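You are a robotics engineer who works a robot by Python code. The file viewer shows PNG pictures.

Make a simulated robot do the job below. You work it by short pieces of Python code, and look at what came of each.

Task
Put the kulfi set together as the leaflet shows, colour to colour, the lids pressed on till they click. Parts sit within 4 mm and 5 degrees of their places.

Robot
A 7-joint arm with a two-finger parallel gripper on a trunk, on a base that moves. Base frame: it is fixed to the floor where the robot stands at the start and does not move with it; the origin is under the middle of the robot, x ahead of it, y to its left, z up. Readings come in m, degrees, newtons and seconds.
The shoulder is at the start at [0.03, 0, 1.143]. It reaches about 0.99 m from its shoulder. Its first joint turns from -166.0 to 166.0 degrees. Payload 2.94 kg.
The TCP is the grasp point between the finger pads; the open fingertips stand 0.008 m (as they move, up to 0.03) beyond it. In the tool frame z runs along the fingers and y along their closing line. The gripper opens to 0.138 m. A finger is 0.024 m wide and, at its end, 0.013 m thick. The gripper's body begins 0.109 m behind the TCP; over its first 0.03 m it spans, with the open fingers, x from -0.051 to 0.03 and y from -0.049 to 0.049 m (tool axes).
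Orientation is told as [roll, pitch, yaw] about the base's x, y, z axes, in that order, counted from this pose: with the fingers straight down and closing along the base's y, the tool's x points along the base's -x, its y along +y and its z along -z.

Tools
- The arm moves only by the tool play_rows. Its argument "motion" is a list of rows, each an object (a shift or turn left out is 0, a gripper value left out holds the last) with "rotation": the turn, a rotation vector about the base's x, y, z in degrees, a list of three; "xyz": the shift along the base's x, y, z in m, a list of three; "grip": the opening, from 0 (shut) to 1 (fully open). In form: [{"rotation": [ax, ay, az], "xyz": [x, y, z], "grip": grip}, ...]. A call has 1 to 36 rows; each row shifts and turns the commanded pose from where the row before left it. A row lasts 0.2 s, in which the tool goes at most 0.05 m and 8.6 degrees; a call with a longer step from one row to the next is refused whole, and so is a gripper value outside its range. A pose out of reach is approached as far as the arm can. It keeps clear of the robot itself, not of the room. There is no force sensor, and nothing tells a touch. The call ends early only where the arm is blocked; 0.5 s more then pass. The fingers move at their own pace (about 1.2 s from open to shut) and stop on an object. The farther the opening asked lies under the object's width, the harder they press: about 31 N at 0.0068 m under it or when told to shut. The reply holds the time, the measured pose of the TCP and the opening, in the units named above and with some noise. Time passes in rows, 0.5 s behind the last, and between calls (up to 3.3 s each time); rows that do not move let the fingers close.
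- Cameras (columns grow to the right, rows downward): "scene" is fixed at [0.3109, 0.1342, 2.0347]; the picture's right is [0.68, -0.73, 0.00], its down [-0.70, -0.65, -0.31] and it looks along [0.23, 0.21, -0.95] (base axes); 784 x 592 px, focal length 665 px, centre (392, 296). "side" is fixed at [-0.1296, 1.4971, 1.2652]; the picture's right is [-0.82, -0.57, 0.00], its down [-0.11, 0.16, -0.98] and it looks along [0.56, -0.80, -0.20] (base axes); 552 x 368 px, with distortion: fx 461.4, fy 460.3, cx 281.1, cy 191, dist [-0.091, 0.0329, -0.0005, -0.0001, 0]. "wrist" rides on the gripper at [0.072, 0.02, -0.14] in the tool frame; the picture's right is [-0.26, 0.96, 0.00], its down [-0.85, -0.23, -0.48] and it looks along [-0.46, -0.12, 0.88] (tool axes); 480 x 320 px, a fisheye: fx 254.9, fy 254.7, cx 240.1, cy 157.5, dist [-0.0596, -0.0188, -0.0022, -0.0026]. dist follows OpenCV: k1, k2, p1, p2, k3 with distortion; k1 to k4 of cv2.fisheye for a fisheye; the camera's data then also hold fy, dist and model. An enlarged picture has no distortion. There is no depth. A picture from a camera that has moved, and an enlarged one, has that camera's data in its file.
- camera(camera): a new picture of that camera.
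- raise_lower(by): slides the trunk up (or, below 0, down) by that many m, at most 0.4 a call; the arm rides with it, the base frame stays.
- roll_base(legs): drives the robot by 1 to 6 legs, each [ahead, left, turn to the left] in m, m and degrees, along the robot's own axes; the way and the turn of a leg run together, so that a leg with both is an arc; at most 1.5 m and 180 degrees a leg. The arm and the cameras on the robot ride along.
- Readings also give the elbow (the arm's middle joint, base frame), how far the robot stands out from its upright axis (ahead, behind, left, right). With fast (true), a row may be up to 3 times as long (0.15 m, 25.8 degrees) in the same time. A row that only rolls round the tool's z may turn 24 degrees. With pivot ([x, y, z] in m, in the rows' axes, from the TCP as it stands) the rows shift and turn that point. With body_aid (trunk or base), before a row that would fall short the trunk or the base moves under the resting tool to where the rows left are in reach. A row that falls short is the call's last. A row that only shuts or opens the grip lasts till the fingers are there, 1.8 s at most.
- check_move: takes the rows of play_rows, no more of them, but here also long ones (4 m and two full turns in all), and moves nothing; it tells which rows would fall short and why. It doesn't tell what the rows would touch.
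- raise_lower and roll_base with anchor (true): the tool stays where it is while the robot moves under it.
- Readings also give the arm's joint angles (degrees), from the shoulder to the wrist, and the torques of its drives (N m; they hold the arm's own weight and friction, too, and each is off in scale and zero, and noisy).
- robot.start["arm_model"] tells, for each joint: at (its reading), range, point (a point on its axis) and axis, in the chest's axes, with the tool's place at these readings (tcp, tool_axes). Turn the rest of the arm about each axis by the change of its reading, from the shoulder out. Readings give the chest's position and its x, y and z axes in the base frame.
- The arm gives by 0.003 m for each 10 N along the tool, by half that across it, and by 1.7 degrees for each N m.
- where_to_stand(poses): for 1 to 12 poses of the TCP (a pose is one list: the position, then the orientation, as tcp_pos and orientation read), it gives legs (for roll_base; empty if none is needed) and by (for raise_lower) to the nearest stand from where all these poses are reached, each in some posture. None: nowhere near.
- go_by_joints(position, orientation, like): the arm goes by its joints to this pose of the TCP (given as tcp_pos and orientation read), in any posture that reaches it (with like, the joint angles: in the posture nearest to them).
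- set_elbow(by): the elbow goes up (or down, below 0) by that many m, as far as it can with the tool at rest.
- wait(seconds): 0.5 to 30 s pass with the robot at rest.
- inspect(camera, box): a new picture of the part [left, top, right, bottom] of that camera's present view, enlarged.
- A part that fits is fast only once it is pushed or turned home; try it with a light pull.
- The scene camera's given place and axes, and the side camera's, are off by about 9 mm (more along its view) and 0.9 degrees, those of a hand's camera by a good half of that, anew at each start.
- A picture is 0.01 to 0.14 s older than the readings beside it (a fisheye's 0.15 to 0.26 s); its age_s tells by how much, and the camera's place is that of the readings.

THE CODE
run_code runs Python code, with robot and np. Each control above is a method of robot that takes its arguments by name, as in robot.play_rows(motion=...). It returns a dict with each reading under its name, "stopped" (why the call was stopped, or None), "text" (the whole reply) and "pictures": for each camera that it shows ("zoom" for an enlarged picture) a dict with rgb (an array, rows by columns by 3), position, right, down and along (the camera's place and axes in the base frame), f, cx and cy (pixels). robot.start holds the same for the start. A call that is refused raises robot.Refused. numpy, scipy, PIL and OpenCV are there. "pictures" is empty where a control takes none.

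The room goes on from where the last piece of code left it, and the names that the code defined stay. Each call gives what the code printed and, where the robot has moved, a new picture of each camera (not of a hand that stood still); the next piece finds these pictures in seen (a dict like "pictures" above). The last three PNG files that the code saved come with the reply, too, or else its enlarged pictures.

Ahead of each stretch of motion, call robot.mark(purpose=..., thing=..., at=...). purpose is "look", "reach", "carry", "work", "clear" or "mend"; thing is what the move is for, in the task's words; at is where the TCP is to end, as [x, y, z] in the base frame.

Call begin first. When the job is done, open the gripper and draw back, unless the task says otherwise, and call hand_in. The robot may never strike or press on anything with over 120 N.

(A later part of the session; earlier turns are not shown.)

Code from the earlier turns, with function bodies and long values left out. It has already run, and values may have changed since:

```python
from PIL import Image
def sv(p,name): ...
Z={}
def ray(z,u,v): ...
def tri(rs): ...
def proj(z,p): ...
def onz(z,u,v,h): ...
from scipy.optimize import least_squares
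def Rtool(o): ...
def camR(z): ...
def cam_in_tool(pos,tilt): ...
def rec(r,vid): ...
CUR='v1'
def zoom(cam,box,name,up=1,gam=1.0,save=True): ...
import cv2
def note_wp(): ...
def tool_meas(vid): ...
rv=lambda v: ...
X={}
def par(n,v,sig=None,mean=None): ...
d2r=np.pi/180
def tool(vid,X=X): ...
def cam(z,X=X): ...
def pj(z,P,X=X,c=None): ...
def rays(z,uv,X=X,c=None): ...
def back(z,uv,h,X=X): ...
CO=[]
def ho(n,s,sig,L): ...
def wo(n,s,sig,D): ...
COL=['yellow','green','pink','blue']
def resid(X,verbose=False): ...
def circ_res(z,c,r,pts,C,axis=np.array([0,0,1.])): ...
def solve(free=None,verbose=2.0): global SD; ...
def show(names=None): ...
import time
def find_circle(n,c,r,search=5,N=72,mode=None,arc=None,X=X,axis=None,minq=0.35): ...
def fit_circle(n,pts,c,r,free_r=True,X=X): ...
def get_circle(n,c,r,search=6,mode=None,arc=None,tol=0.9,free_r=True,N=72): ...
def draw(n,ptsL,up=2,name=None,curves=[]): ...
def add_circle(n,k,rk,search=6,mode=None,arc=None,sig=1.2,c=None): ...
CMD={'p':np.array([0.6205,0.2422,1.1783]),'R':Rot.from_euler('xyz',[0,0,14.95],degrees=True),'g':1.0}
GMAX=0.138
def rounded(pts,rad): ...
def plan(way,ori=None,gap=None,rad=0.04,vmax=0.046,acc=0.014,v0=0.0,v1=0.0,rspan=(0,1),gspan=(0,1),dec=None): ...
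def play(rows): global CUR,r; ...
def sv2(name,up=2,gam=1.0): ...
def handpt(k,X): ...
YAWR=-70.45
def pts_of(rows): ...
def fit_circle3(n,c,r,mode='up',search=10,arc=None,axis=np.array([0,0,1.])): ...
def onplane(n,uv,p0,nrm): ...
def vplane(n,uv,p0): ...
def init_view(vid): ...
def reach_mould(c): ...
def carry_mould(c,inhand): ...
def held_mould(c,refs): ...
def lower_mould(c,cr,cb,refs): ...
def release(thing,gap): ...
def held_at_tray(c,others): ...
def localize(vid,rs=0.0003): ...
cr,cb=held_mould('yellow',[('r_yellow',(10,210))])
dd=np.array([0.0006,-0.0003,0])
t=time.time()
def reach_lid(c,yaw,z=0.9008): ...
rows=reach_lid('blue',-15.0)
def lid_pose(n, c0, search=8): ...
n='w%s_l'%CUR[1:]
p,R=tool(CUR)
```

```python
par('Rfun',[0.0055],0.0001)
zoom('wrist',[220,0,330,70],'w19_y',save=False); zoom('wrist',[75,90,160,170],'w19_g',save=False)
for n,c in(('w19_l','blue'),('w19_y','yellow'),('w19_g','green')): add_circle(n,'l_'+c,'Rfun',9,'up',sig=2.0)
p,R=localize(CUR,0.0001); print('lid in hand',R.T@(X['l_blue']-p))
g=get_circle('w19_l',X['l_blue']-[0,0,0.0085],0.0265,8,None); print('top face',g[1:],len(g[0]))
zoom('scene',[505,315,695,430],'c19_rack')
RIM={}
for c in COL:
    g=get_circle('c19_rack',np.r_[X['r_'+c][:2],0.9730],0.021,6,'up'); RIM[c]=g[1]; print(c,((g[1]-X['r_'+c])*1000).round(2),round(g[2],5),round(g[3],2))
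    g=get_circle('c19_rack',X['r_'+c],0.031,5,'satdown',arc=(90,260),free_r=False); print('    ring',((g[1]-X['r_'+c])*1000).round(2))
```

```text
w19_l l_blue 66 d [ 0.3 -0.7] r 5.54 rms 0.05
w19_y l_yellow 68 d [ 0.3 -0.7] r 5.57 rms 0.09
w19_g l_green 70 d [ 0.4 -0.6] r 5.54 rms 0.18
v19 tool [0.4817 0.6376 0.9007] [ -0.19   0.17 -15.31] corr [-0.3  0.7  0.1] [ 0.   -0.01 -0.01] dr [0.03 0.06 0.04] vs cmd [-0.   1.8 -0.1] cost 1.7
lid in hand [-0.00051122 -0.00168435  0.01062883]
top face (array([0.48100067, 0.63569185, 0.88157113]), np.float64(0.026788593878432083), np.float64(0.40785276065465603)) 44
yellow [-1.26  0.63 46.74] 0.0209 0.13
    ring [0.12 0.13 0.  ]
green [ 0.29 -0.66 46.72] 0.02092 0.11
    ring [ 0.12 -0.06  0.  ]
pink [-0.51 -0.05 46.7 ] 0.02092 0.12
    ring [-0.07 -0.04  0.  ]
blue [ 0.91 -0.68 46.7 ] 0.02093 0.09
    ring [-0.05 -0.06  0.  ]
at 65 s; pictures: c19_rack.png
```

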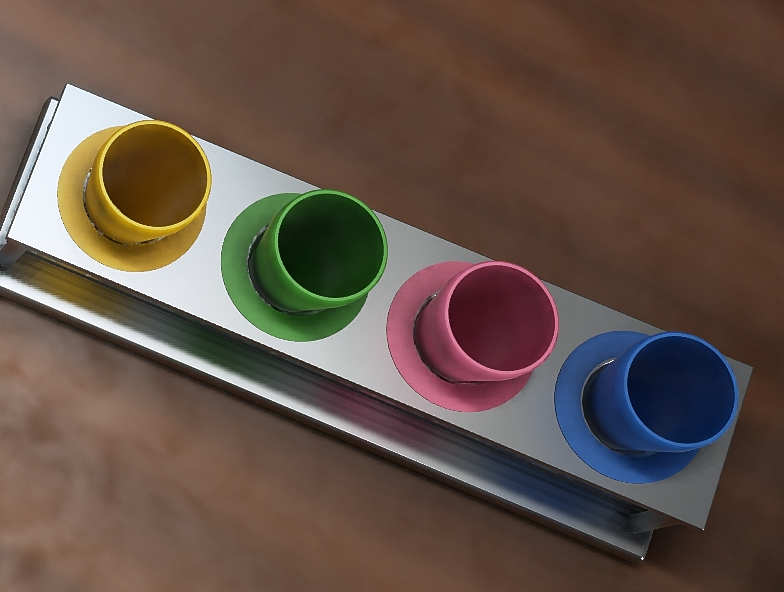

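```python
def grip_lid(c):
    robot.mark(purpose='reach',thing=c+' lid',at=CMD['p'].tolist())
    r=play([{'grip':0.045/GMAX}]); assert 0.050<r['finger_gap']<0.056
def carry_lid(c,ih):
    p0=CMD['p'].copy(); Rr=Rtool([0,0,YAWR]); tgt=np.r_[RIM[c][:2]-(Rr@np.r_[ih[:2],0])[:2],1.024]
    s=(0.44-p0[1])/(tgt[1]-p0[1]); m1=p0+(tgt-p0)*s
    way=[[p0[0],p0[1],1.0],[m1[0],m1[1],1.078],[tgt[0],tgt[1],1.07],tgt] if c!='pink' else [[p0[0],p0[1],1.08],[tgt[0],tgt[1],1.07],tgt]
    rows=plan(way,[0,0,YAWR],rad=0.045,rspan=(0.12,0.8),dec=0.006)
    t=robot.check_move(motion=rows)['text']; print(t); assert 'every row' in t
    P=pts_of(rows); near=[q for q in P if abs((q[:2]-X['s2'][:2])@np.array([-0.2554,0.9668]))<0.055]; print('over sticks',np.round(near,3))
    assert min(q[2] for q in near)>1.06
    robot.mark(purpose='carry',thing=c+' lid',at=tgt.tolist())
    play(rows)
grip_lid('blue')
zoom('wrist',[175,60,325,200],'w20_l',2); init_view(CUR)
carry_lid('blue',np.array([-0.0005,0]))
n='w%s_l'%CUR[1:]; zoom('wrist',[150,0,320,200],n,2); init_view(CUR)
zoom('side',[280,150,372,211],'s21_l',2,0.8);
```

```text
v20 None tcp [0.4819, 0.6358, 0.9008] [-0.2, 0.3, -14.9] gap 0.0526 q [-42.0, 48.0, -2.9, 95.7, 3.9, 36.7, 66.5] chest [0.1514, 0.2007, 1.2174] t 65.8
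   cmd [0.4817 0.6358 0.9008] [  0.   0. -15.] err mm [0.2 0.  0. ] tq [-0.56, -23.94, 1.0, -5.92, 0.01, 0.11, 0.19] rows 1
every row is in reach
over sticks [[0.561 0.407 1.077]
 [0.576 0.364 1.077]]
v21 None tcp [0.7357, -0.1008, 1.0235] [-0.4, -0.1, -70.3] gap 0.0526 q [31.1, 54.4, -25.0, 62.7, 21.5, 67.3, 30.1] chest [0.1514, 0.2008, 1.2174] t 71.2
   cmd [ 0.7365 -0.1014  1.024 ] [  0.     0.   -70.45] err mm [-0.8  0.6 -0.5] tq [-0.93, -27.79, -1.21, -7.58, -0.02, 0.1, 0.2] rows 25
at 71 s; pictures: scene, wrist, side, w20_l.png, w21_l.png, s21_l.png
```

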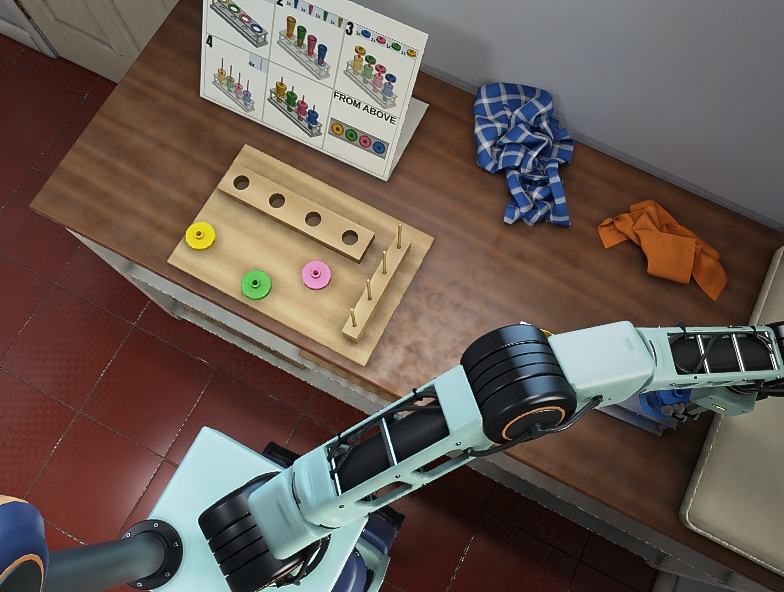

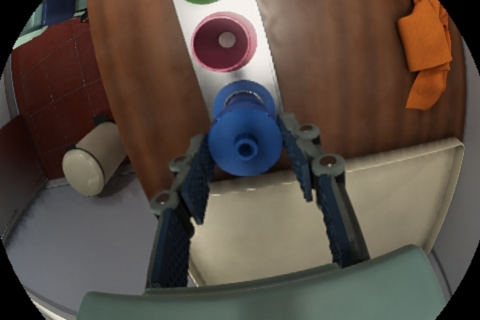

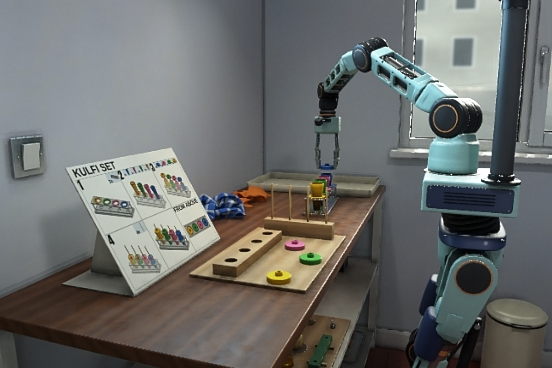

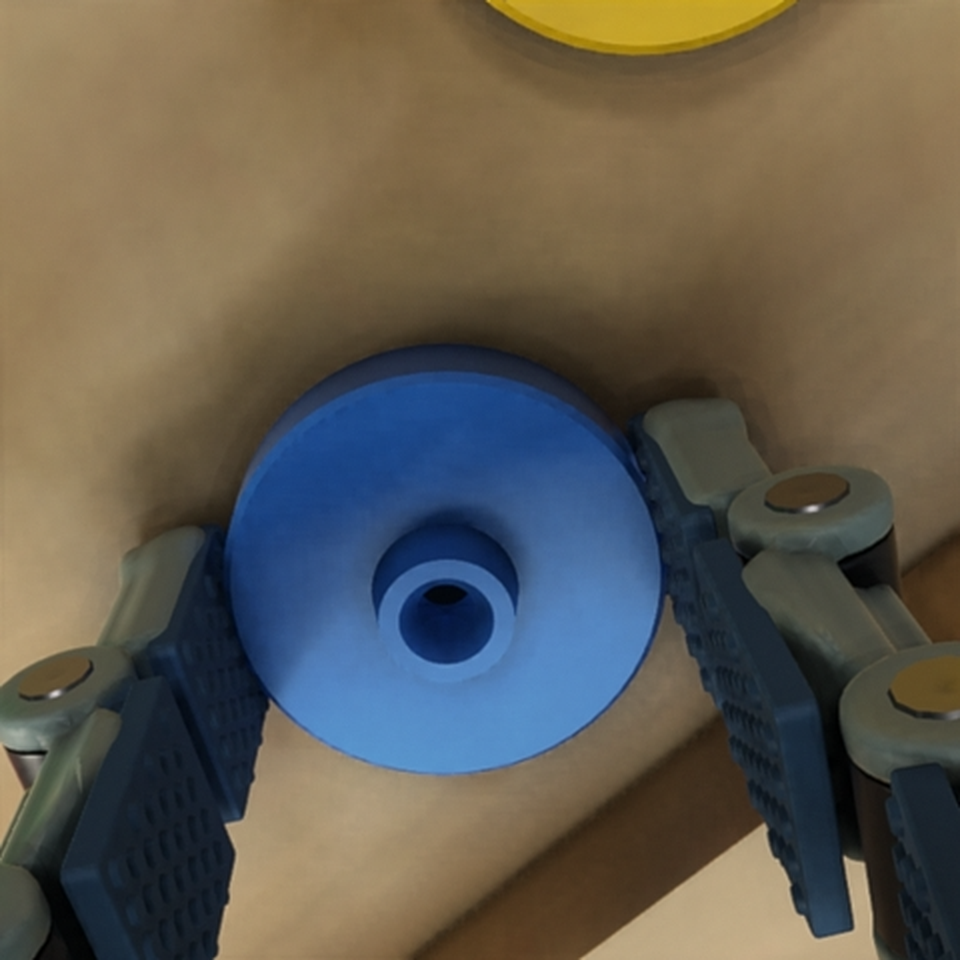

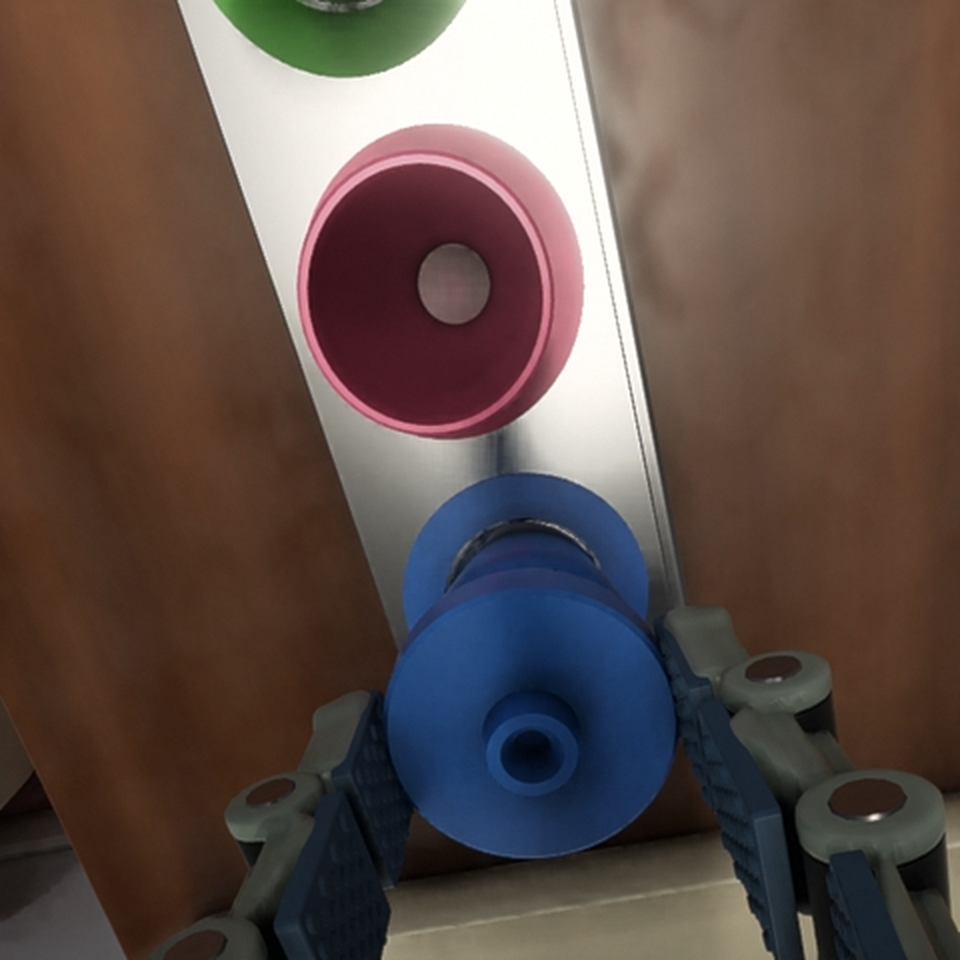

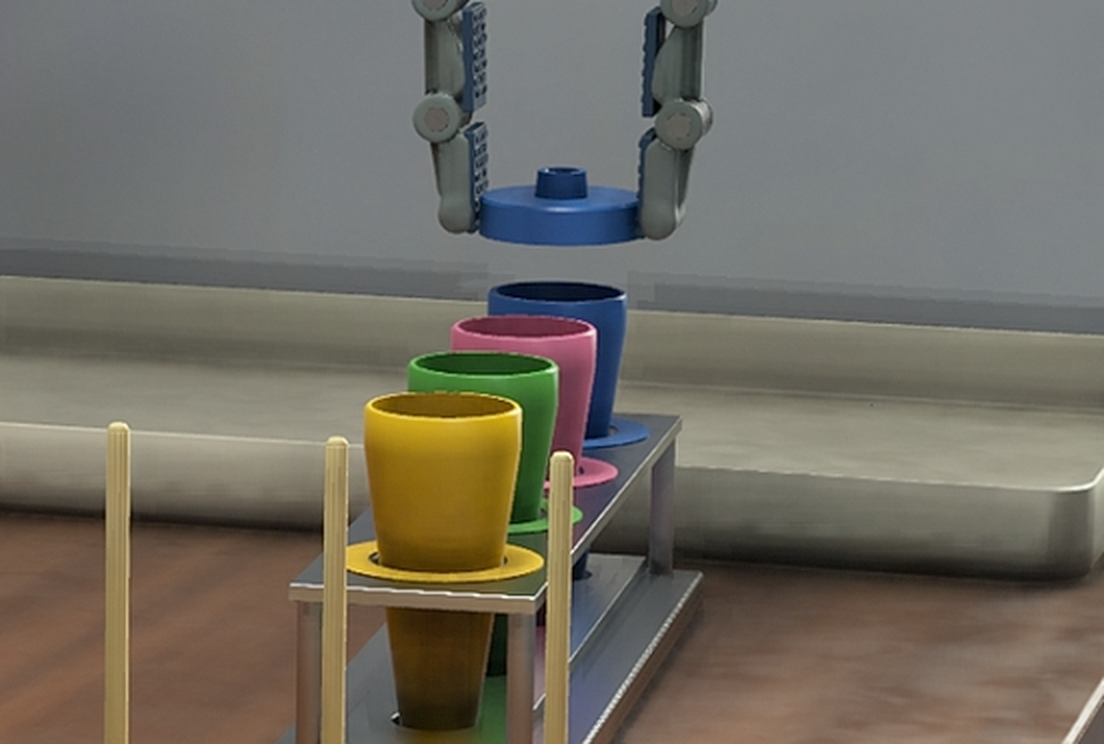

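```python
for c in COL: par('k_'+c,RIM[c],0.0002)
def lid_fit(n,c0,search=7,tilt=False,vis=None):
    """boss-top centre of a lid from funnel edge, far top edge and near bottom edge"""
    C=cam(Z[n]); c=np.array(c0,float); ax=np.array([0,0,1.])
    a0=np.degrees(np.arctan2(*(C[0]-c)[1::-1]))
    parts=[(0.0,0.00553,None,'up'),(LT[0],LT[1],(a0+125,a0+235),None),(LB[0],LB[1],(a0-45,a0+45),None)]
    x=np.r_[c,0,0]
    for se in(search,4,2.5):
        P=[find_circle(n,x[:3]+[0,0,dz],r,se,N=48,mode=m,arc=arc) for dz,r,arc,m in parts]
        def f(x):
            ax=rv([x[3],x[4],0])@[0,0,1.]
            return np.concatenate([circ_res(Z[n],x[:3]+ax*dz,r,p,C,ax) for (dz,r,_,_),p in zip(parts,P) if len(p)>3]+[x[3:]/(0.05 if tilt else 1e-4)])
        s=least_squares(f,x,loss='cauchy',f_scale=0.5,x_scale=0.001); x=s.x
    if vis: draw(n,P+[o[3] for o in CO if o[0]==n],2)
    return x[:3],x[3:]/d2r,np.sqrt(np.median(s.fun**2))
# calibrate the two outer edges on the lid that lay on the tray
n='w19_l'; C=cam(Z[n]); c=X['l_blue']; a0=np.degrees(np.arctan2(*(C[0]-c)[1::-1]))
pts=find_circle(n,c+[0,0,-0.0095],0.0271,5,N=48,arc=(a0+115,a0+245)); s=least_squares(lambda x:circ_res(Z[n],c+[0,0,x[0]],x[1],pts,C),[-0.0095,0.0271],loss='cauchy',f_scale=0.5,x_scale=0.001); LT=s.x; print(LT,np.abs(s.fun).mean())
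pts=find_circle(n,c+[0,0,-0.021],0.0271,5,N=48,arc=(a0-50,a0+50)); s=least_squares(lambda x:circ_res(Z[n],c+[0,0,x[0]],0.0271,pts,C),[-0.021],loss='cauchy',f_scale=0.5,x_scale=0.001); LB=np.r_[s.x,0.0271]; print(LB,np.abs(s.fun).mean())
print(lid_fit('w19_l',c,tilt=True),c)
p,R=tool('v20'); cc,tl,e=lid_fit('w20_l',p-[0,0,0.0106],tilt=True); print('v20 in hand',R.T@(cc-p),tl,e)
add_circle('w21_l','k_pink','Rrim',9,'up',sig=1.2); add_circle('w21_l','r_blue','Rring',7,'satdown',arc=(40,180),sig=2.0)
p,R=localize('v21',0.00015); cc,tl,e=lid_fit('w21_l',p-[0,0,0.0106],tilt=True,vis=True); print('v21 in hand',R.T@(cc-p),tl,e,'vs rim',((cc-RIM['blue'])*1000).round(1))
cc,tl,e=lid_fit('w21_l',p-[0,0,0.0106]); print('v21 in hand',R.T@(cc-p),tl,e,'vs rim',((cc-RIM['blue'])*1000).round(1))
```

```text
[-0.00770169  0.02584837] 0.5136898150282875
[-0.02118256  0.0271    ] 0.6465132449860286
(array([0.48163135, 0.63578103, 0.8900835 ]), array([-0.61847944,  0.10743886]), np.float64(0.1652798556956275)) [0.48167095 0.63578514 0.89007113]
v20 in hand [ 1.09498824e-04 -2.43905603e-05  9.53516391e-03] [-0.52274226  0.19244523] 0.11720613746228417
w21_l k_pink 72 d [-0.2  0.6] r 20.89 rms 0.03
w21_l r_blue 72 d [-0.4  0.4] r 30.96 rms 0.1
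v21 tool [ 0.7359 -0.101   1.0241] [ -0.34  -0.09 -70.24] corr [ 0.3 -0.6  0. ] [ 0.02 -0.03  0.06] dr [-0.05 -0.03] vs cmd [-0.7  0.4  0.1] cost 1.5
v21 in hand [5.77662680e-04 6.50940149e-05 8.56196506e-03] [-1.05835337 -0.18995807] 0.2279419272147016 vs rim [-1.   1.4 42.5]
v21 in hand [4.29370799e-04 4.08153400e-06 8.19112404e-03] [-6.49777650e-05 -2.48089323e-05] 0.25341734314346154 vs rim [-1.   1.2 42.9]
at 71 s; pictures: w21_l.png
```

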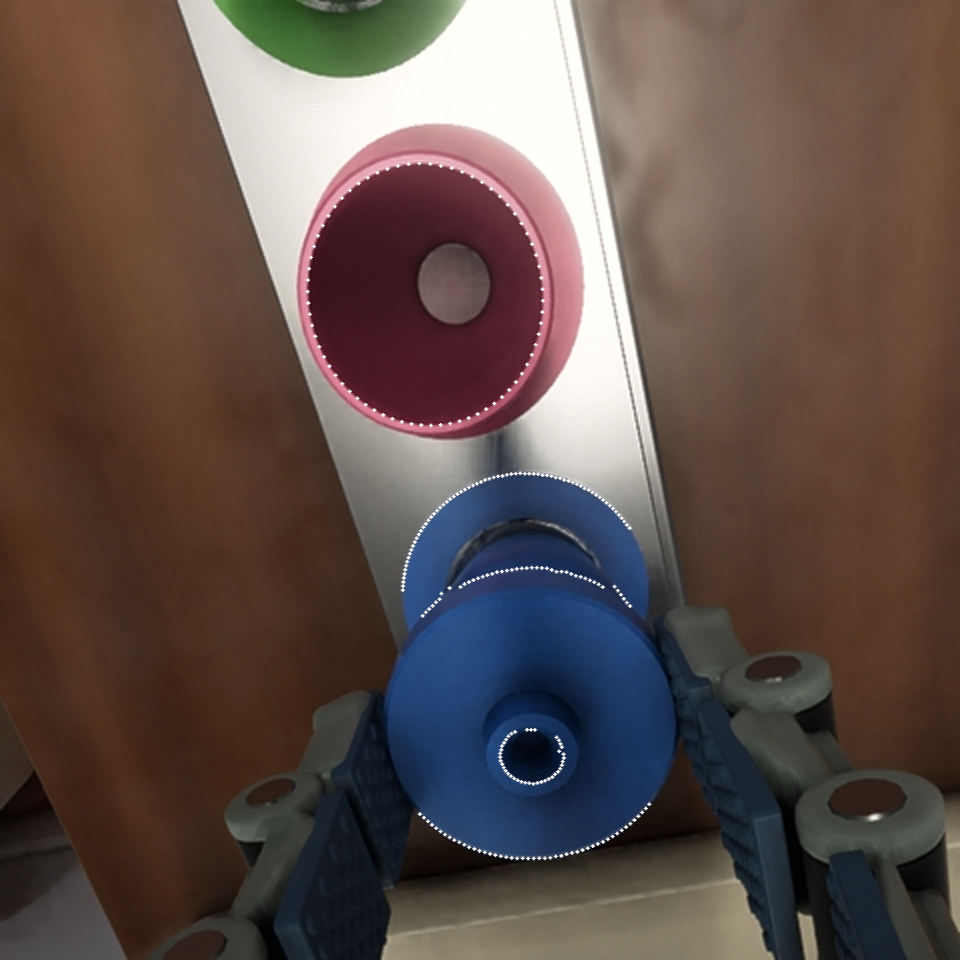

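```python
print('boss top by side',vplane('s21_l',np.array([[562,171]])/2,cc), 'rim by side',vplane('s21_l',np.array([[557.5,291]])/2,RIM['blue']),RIM['blue'])
print('caps',vplane('s21_l',np.array([[435,119],[679,125]])/2,p+R@np.array([0.0134,0,0])), p+R@np.array([0.0134,0,-0.0292+0.0213]))
for zz in(0.0085,0.0095,0.0106):
    g=get_circle('w21_l',p-[0,0,zz],0.0055,6,'up'); print(zz,(R.T@(g[1]-p)).round(4),g[2].round(5),((g[1]-RIM['blue'])*1000).round(1))
p2,R2=tool('v20')
for zz in(0.0085,0.0095,0.0106):
    g=get_circle('w20_l',p2-[0,0,zz],0.0055,6,'up'); print(zz,(R2.T@(g[1]-p2)).round(4),g[2].round(5))
```

```text
boss top by side [[ 0.7356463  -0.10069381  1.01324222]] rim by side [[ 0.73701232 -0.10172114  0.97309394]] [ 0.73671486 -0.10188315  0.973     ]
caps [[ 0.76600024 -0.06951774  1.03152593]
 [ 0.6965657  -0.10742098  1.03056332]] [ 0.73139432 -0.0884036   1.03197881]
0.0085 [0.0005 0.     0.0085] 0.00542 [-1.   1.3 42.6]
0.0095 [ 0.     -0.0001  0.0095] 0.00546 [-1.   0.8 41.6]
0.0106 [-0.0005 -0.0002  0.0106] 0.0055 [-0.9  0.2 40.5]
0.0085 [0.0006 0.0001 0.0085] 0.0055
0.0095 [ 0.0001 -0.      0.0095] 0.00554
0.0106 [-0.0004 -0.0001  0.0106] 0.00558
at 71 s; pictures: none, as the robot has not moved
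```

```python
tgt=CMD['p']+np.array([0.0005,-0.0002,-0.030])
rows=plan([CMD['p']+[0.0005,-0.0002,-0.008],tgt],vmax=0.008,acc=0.005,dec=0.0015,rad=0.003)
robot.mark(purpose='carry',thing='blue lid',at=tgt.tolist())
play(rows)
def lid_state(c,refs,save=True):
    k=CUR[1:]; n='w%s_l'%k; zoom('wrist',[150,0,320,200],n,2,save=save); init_view(CUR); zoom('side',[275,160,367,221],'s%s_l'%k,2,0.8,save=save)
    for kk,rk,mode,arc in refs: add_circle(n,kk,rk,9,mode,arc=arc,sig=1.2 if rk=='Rrim' else 2.0)
    p,R=localize(CUR,0.00015)
    cc,tl,e=lid_fit(n,p-[0,0,0.0103]); print('lid in hand',(R.T@(cc-p)).round(4),round(e,2),'vs rim',((cc-RIM[c])*1000).round(1))
    g=get_circle(n,p+R@np.array([0,0,0.0103]),0.0055,7,'up'); print('funnel at 10.3',(R.T@(g[1]-p)).round(4),((g[1]-RIM[c])*1000).round(1))
    return p,R
REFB=[('k_pink','Rrim','up',None),('r_blue','Rring','satdown',(50,170))]
lid_state('blue',REFB);
```

```text
v22 None tcp [0.7366, -0.1017, 0.996] [0.2, 0.0, -70.3] gap 0.0526 q [31.7, 56.4, -24.2, 63.6, 22.4, 64.1, 29.4] chest [0.1513, 0.2008, 1.2175] t 73.2
   cmd [ 0.737  -0.1016  0.994 ] [  0.     0.   -70.45] err mm [-0.4 -0.1  2. ] tq [-0.49, -25.61, -1.04, -6.93, 0.0, 0.39, 0.25] rows 8
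w22_l k_pink 72 d [0.6 0.4] r 21.0 rms 0.03
w22_l r_blue 72 d [ 0.5 -0.1] r 31.1 rms 0.08
v22 tool [ 0.7363 -0.1015  0.9952] [ 1.900e-01  1.000e-02 -7.023e+01] corr [-0.5 -0.4 -0.2] [ 0.03 -0.01  0.08] dr [ 0.03 -0.07] vs cmd [-0.8  0.1  1.2] cost 1.7
lid in hand [0.0007 0.0002 0.0078] 0.47 vs rim [-0.5  1.2 14.4]
funnel at 10.3 [-0.0004 -0.0002  0.0103] [-0.4  0.  11.9]
at 73 s; pictures: scene, wrist, side, w22_l.png, s22_l.png
```

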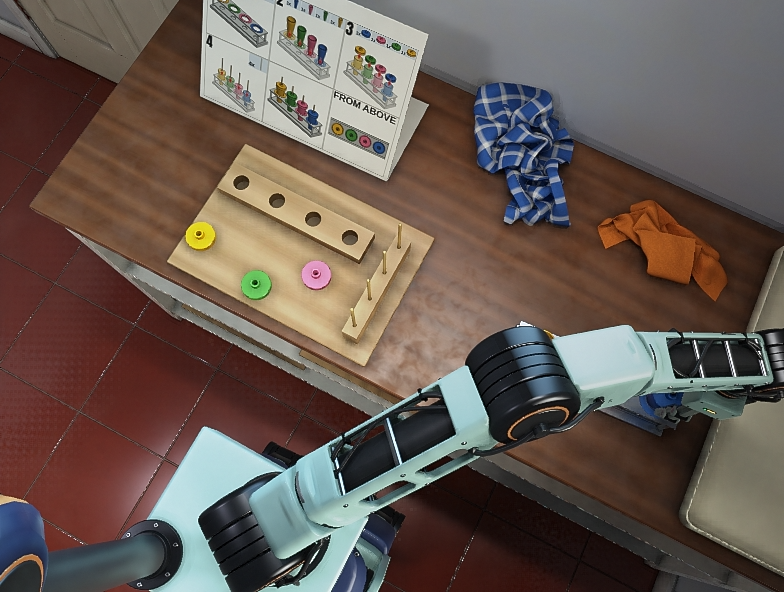

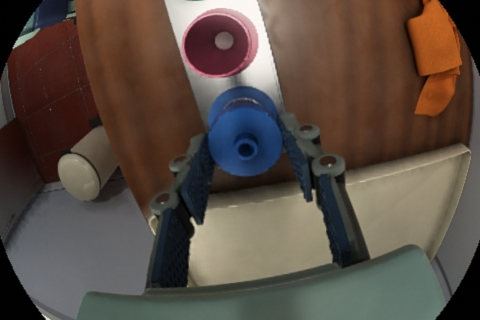

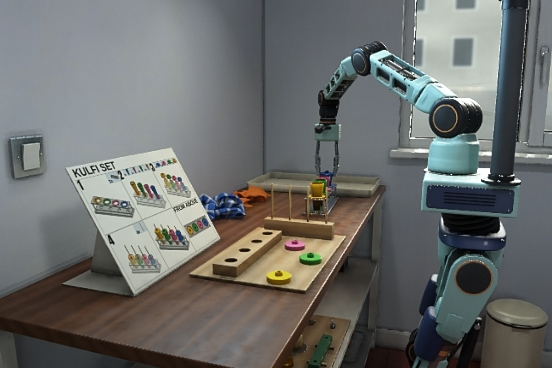

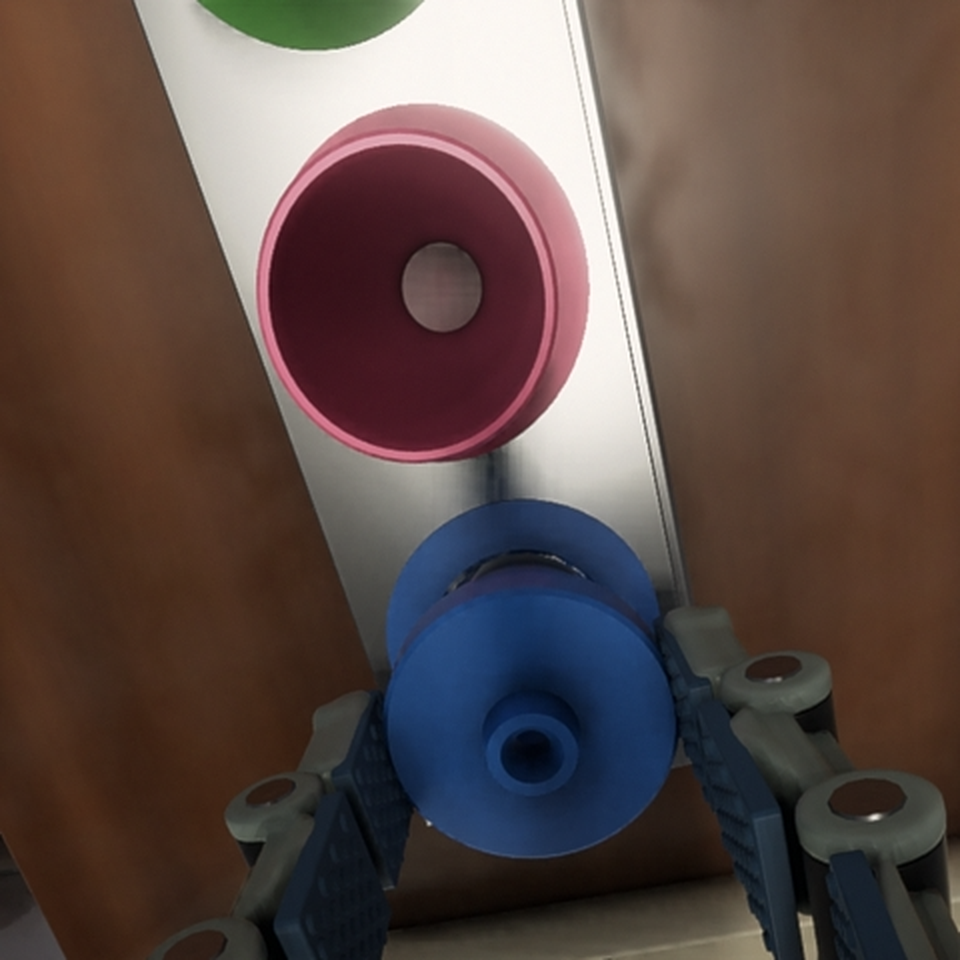

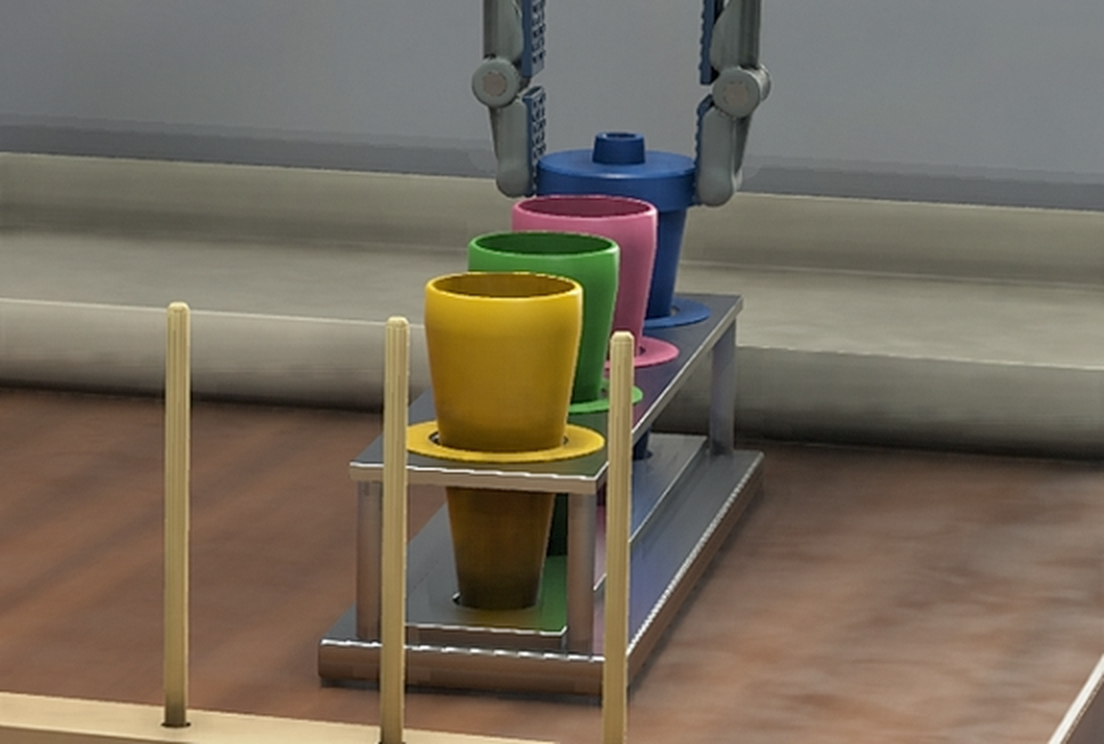

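```python
robot.mark(purpose='work',thing='blue lid',at=(CMD['p']+[0,0,-0.007]).tolist())
play([{'xyz':[0,0,-0.0025]},{'xyz':[0,0,-0.0025]},{'xyz':[0,0,-0.002]}])
lid_state('blue',REFB);
```

```text
v23 None tcp [0.7368, -0.1019, 0.9958] [0.2, 0.0, -70.3] gap 0.0526 q [31.8, 56.8, -24.1, 63.1, 22.4, 64.4, 29.4] chest [0.1493, 0.202, 1.2185] t 74.1
   cmd [ 0.737  -0.1016  0.987 ] [  0.     0.   -70.45] err mm [-0.2 -0.3  8.8] tq [-0.24, -16.32, 0.37, -3.87, 0.07, -0.3, 0.25] rows 3
w23_l k_pink 72 d [0.5 0.3] r 21.01 rms 0.07
w23_l r_blue 72 d [ 0.5 -0.2] r 31.12 rms 0.08
v23 tool [ 0.7365 -0.1016  0.995 ] [ 2.000e-01  3.000e-02 -7.022e+01] corr [-0.5 -0.3 -0.3] [ 0.03 -0.01  0.07] dr [ 0.03 -0.09] vs cmd [-0.6  0.   8. ] cost 1.7
lid in hand [0.0007 0.0002 0.0079] 0.34 vs rim [-0.3  1.  14.1]
funnel at 10.3 [-0.0004 -0.0001  0.0103] [-0.2 -0.1 11.7]
at 74 s; pictures: scene, wrist, side, w23_l.png, s23_l.png
```

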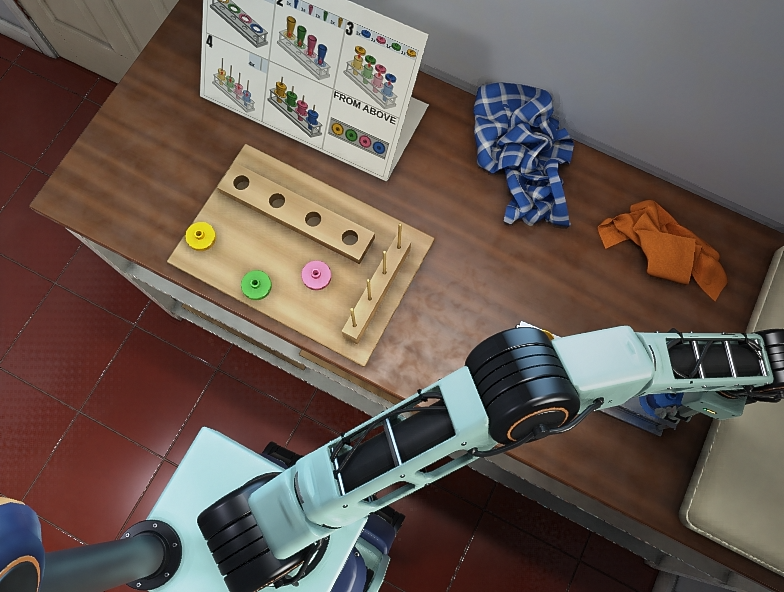

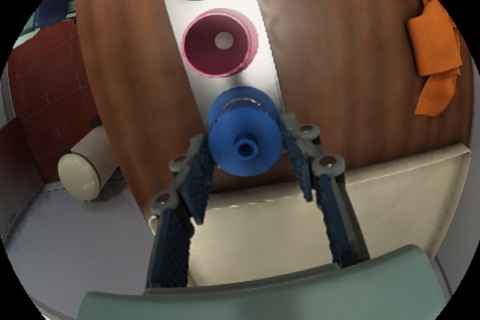

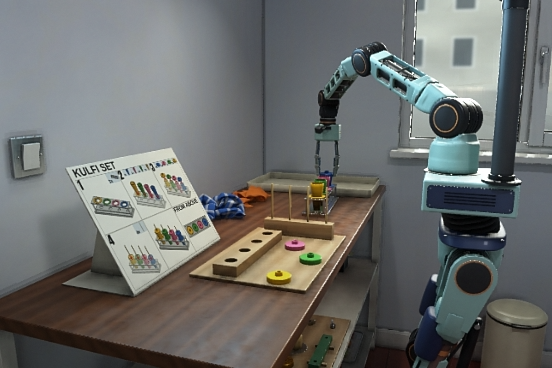

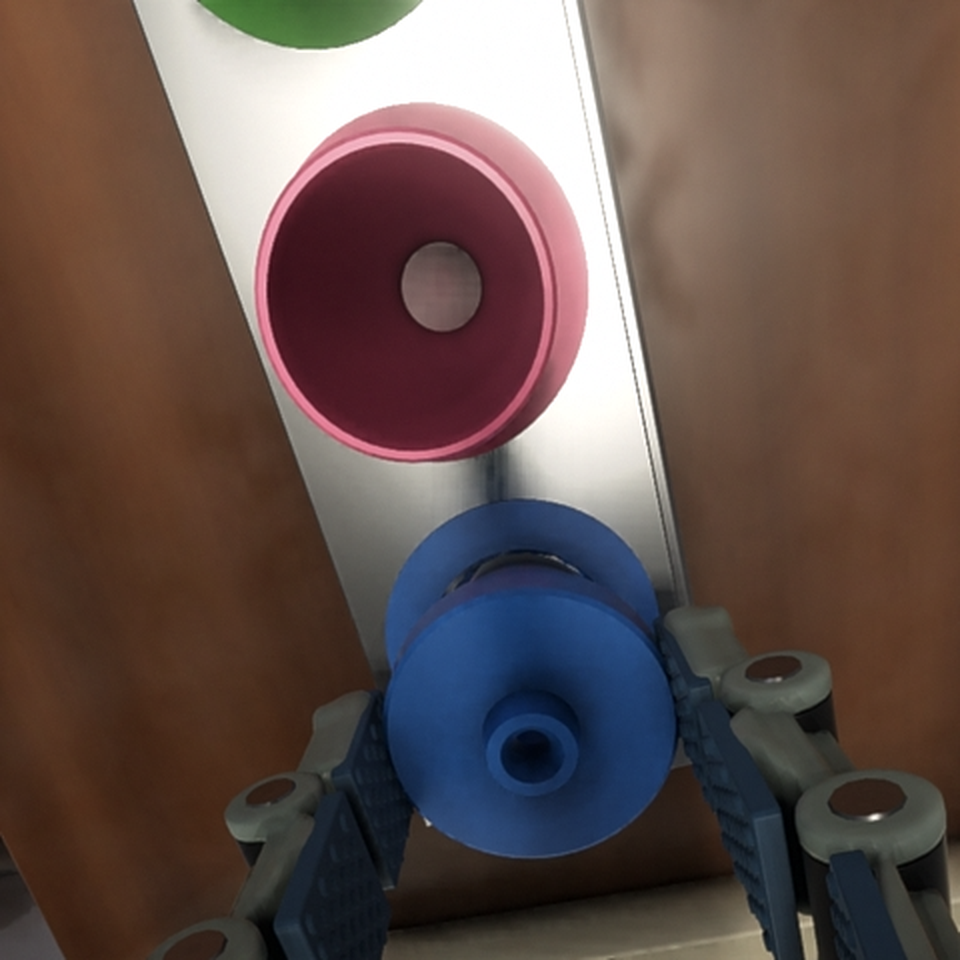

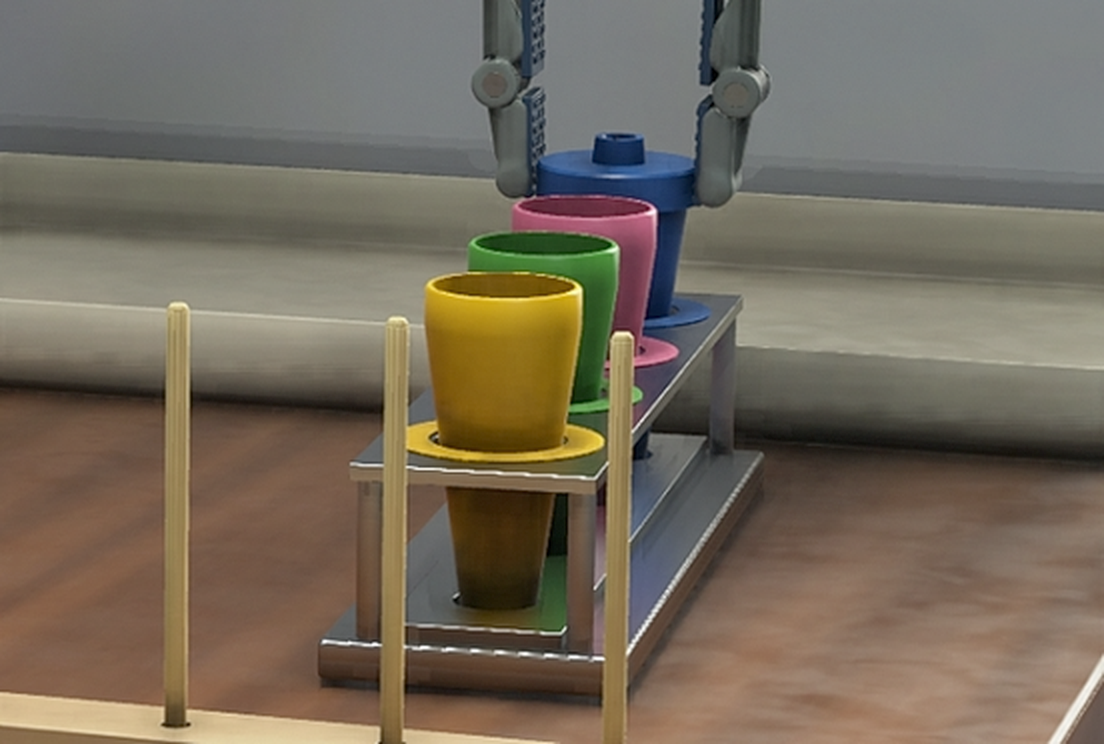

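```python
robot.mark(purpose='work',thing='blue lid',at=(CMD['p']+[0,0,0.013]).tolist())
play([{'xyz':[0,0,0.004]},{'xyz':[0,0,0.005]},{'xyz':[0,0,0.004]}])
lid_state('blue',REFB,save=False)
def pair(a,b,box,name,up=6,gam=0.6):
    ims=[cv2.resize(Z[n]['rgb'][box[1]:box[3],box[0]:box[2]],None,fx=up,fy=up,interpolation=cv2.INTER_CUBIC) for n in(a,b)]
    Image.fromarray((255*(np.hstack(ims)/255.)**gam).astype('uint8')).save(name)
pair('s23_l','s24_l',[260,50,380,240],'pull_s.png',5)
pair('w23_l','w24_l',[185,235,345,335],'pull_w.png',4)
```

```text
v24 None tcp [0.7381, -0.1015, 1.0004] [0.1, 0.1, -70.3] gap 0.0526 q [31.6, 56.3, -24.2, 63.0, 22.1, 65.1, 29.7] chest [0.1504, 0.2008, 1.2184] t 75.1
   cmd [ 0.737  -0.1016  1.    ] [  0.     0.   -70.45] err mm [1.1 0.1 0.4] tq [-0.57, -27.89, -1.09, -7.75, 0.15, -0.06, 0.15] rows 3
w24_l k_pink 72 d [ 1.7 -0.3] r 21.16 rms 0.03
w24_l r_blue 72 d [ 1.8 -1.2] r 31.29 rms 0.08
v24 tool [ 0.7371 -0.1007  0.9993] [  0.08   0.15 -70.26] corr [-1.6  0.3 -0.7] [0.06 0.01 0.06] dr [ 0.13 -0.17] vs cmd [ 0.   1.  -0.7] cost 5.9
lid in hand [0.0014 0.0003 0.0068] 0.25 vs rim [ 0.2  2.7 19.5]
funnel at 10.3 [-0.0004 -0.0002  0.0103] [ 0.3  0.9 16. ]
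at 75 s; pictures: scene, wrist, side, pull_s.png, pull_w.png
```

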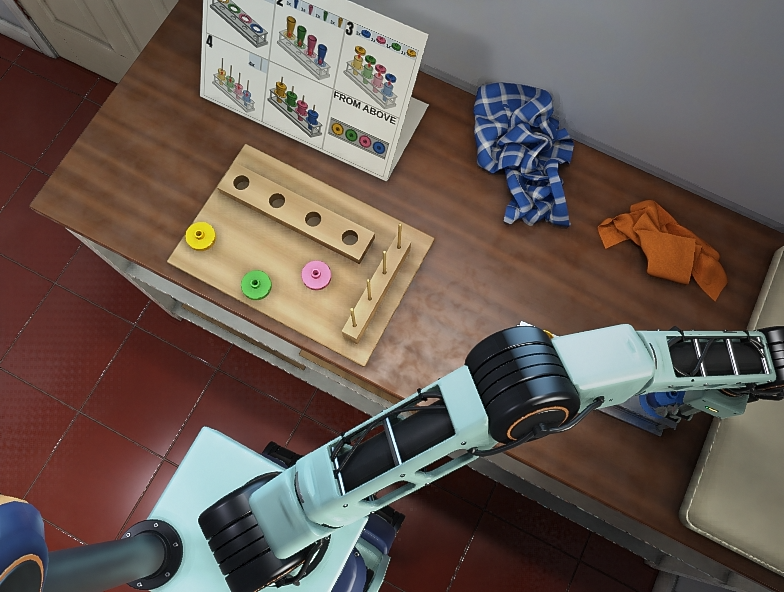

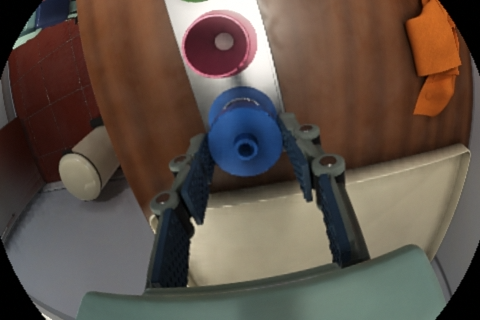

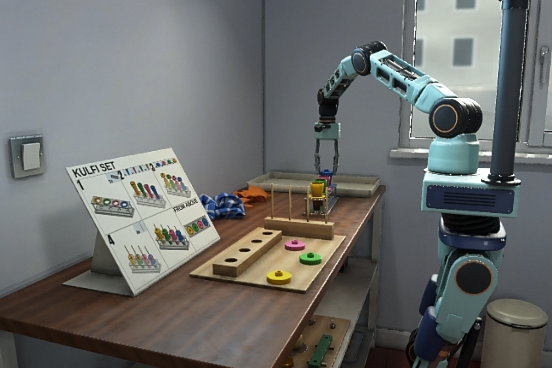

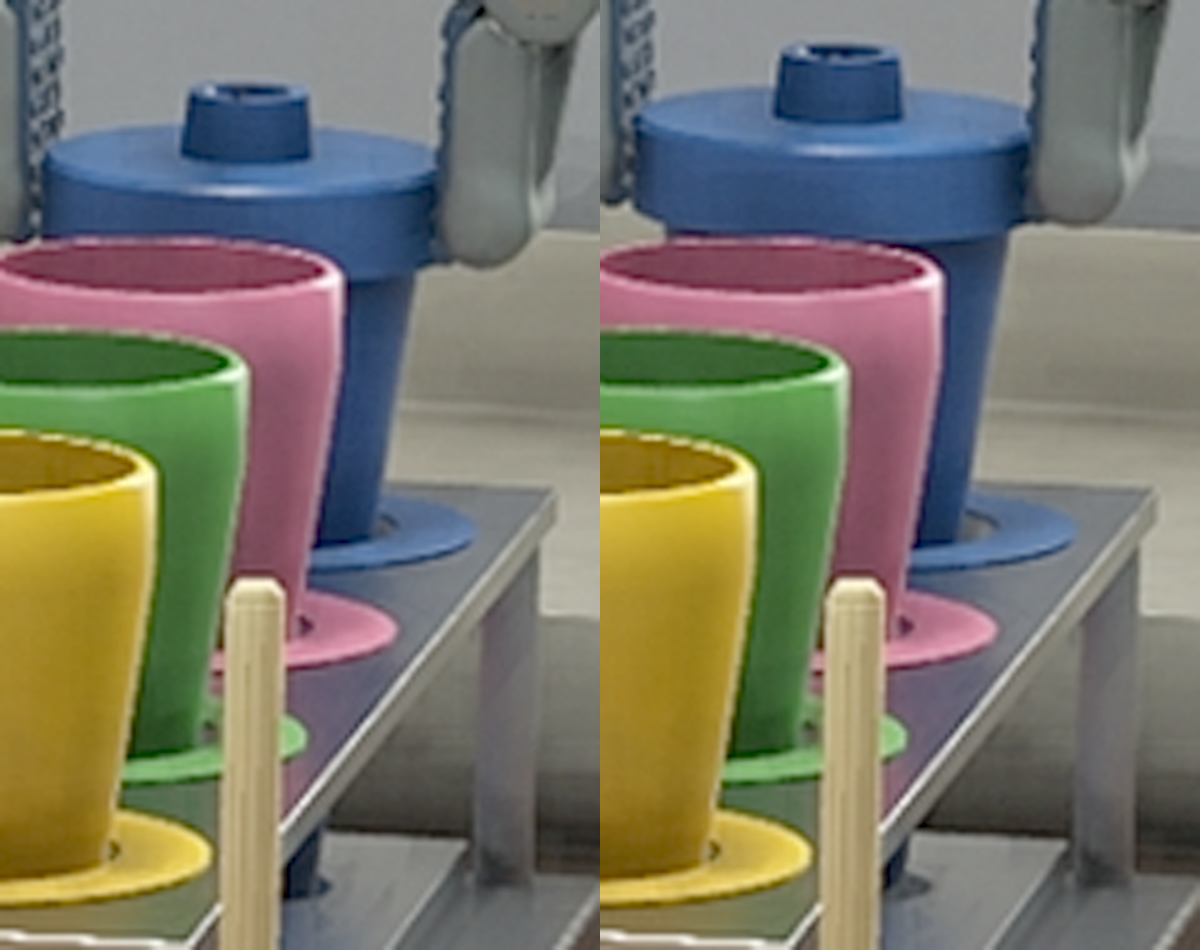

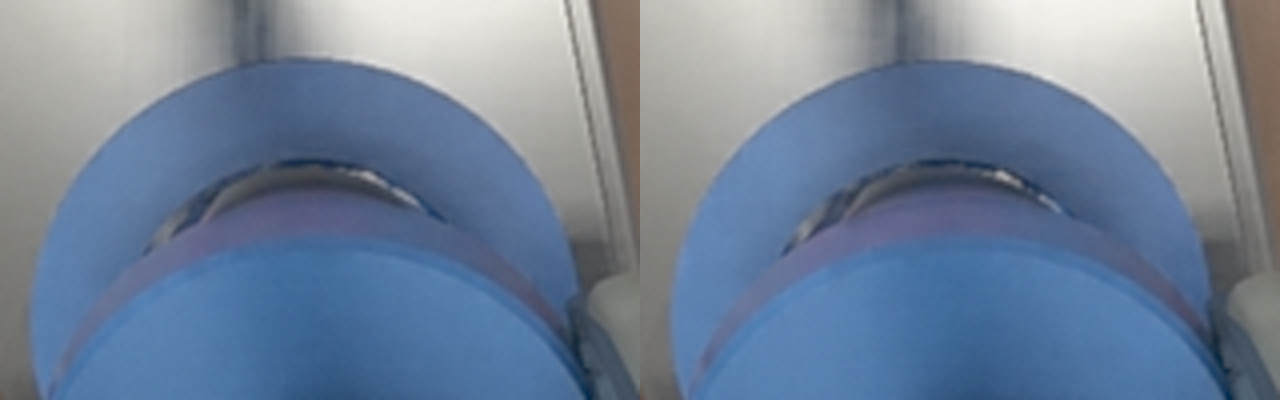

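```python
robot.mark(purpose='work',thing='blue lid',at=(CMD['p']+[-0.001,0,-0.0058]).tolist())
play([{'xyz':[-0.001,0,-0.002]},{'xyz':[0,0,-0.0023]},{'xyz':[0,0,-0.0015]}])
lid_state('blue',REFB,save=False)
pair('s23_l','s25_l',[260,50,380,240],'pull_s.png',5)
```

```text
v25 None tcp [0.736, -0.1016, 0.9955] [0.1, 0.1, -70.3] gap 0.0526 q [31.7, 56.4, -24.1, 63.7, 22.3, 64.2, 29.4] chest [0.1504, 0.2008, 1.2185] t 76.0
   cmd [ 0.736  -0.1016  0.9942] [  0.     0.   -70.45] err mm [-0.   0.   1.3] tq [-0.54, -25.73, -1.06, -7.37, 0.04, 0.1, 0.2] rows 3
w25_l k_pink 72 d [0.1 0.5] r 20.96 rms 0.04
w25_l r_blue 72 d [-0.   0.2] r 30.99 rms 0.12
v25 tool [ 0.7359 -0.1008  0.9949] [  0.08   0.11 -70.21] corr [-0.1 -0.5 -0.2] [ 0.03 -0.02  0.06] dr [ 0.   -0.08] vs cmd [-0.2  0.9  0.7] cost 1.2
lid in hand [0.0011 0.0003 0.0072] 0.34 vs rim [-1.   2.3 14.7]
funnel at 10.3 [-0.0004 -0.0002  0.0103] [-0.9  0.7 11.6]
at 76 s; pictures: scene, wrist, side, pull_s.png
```

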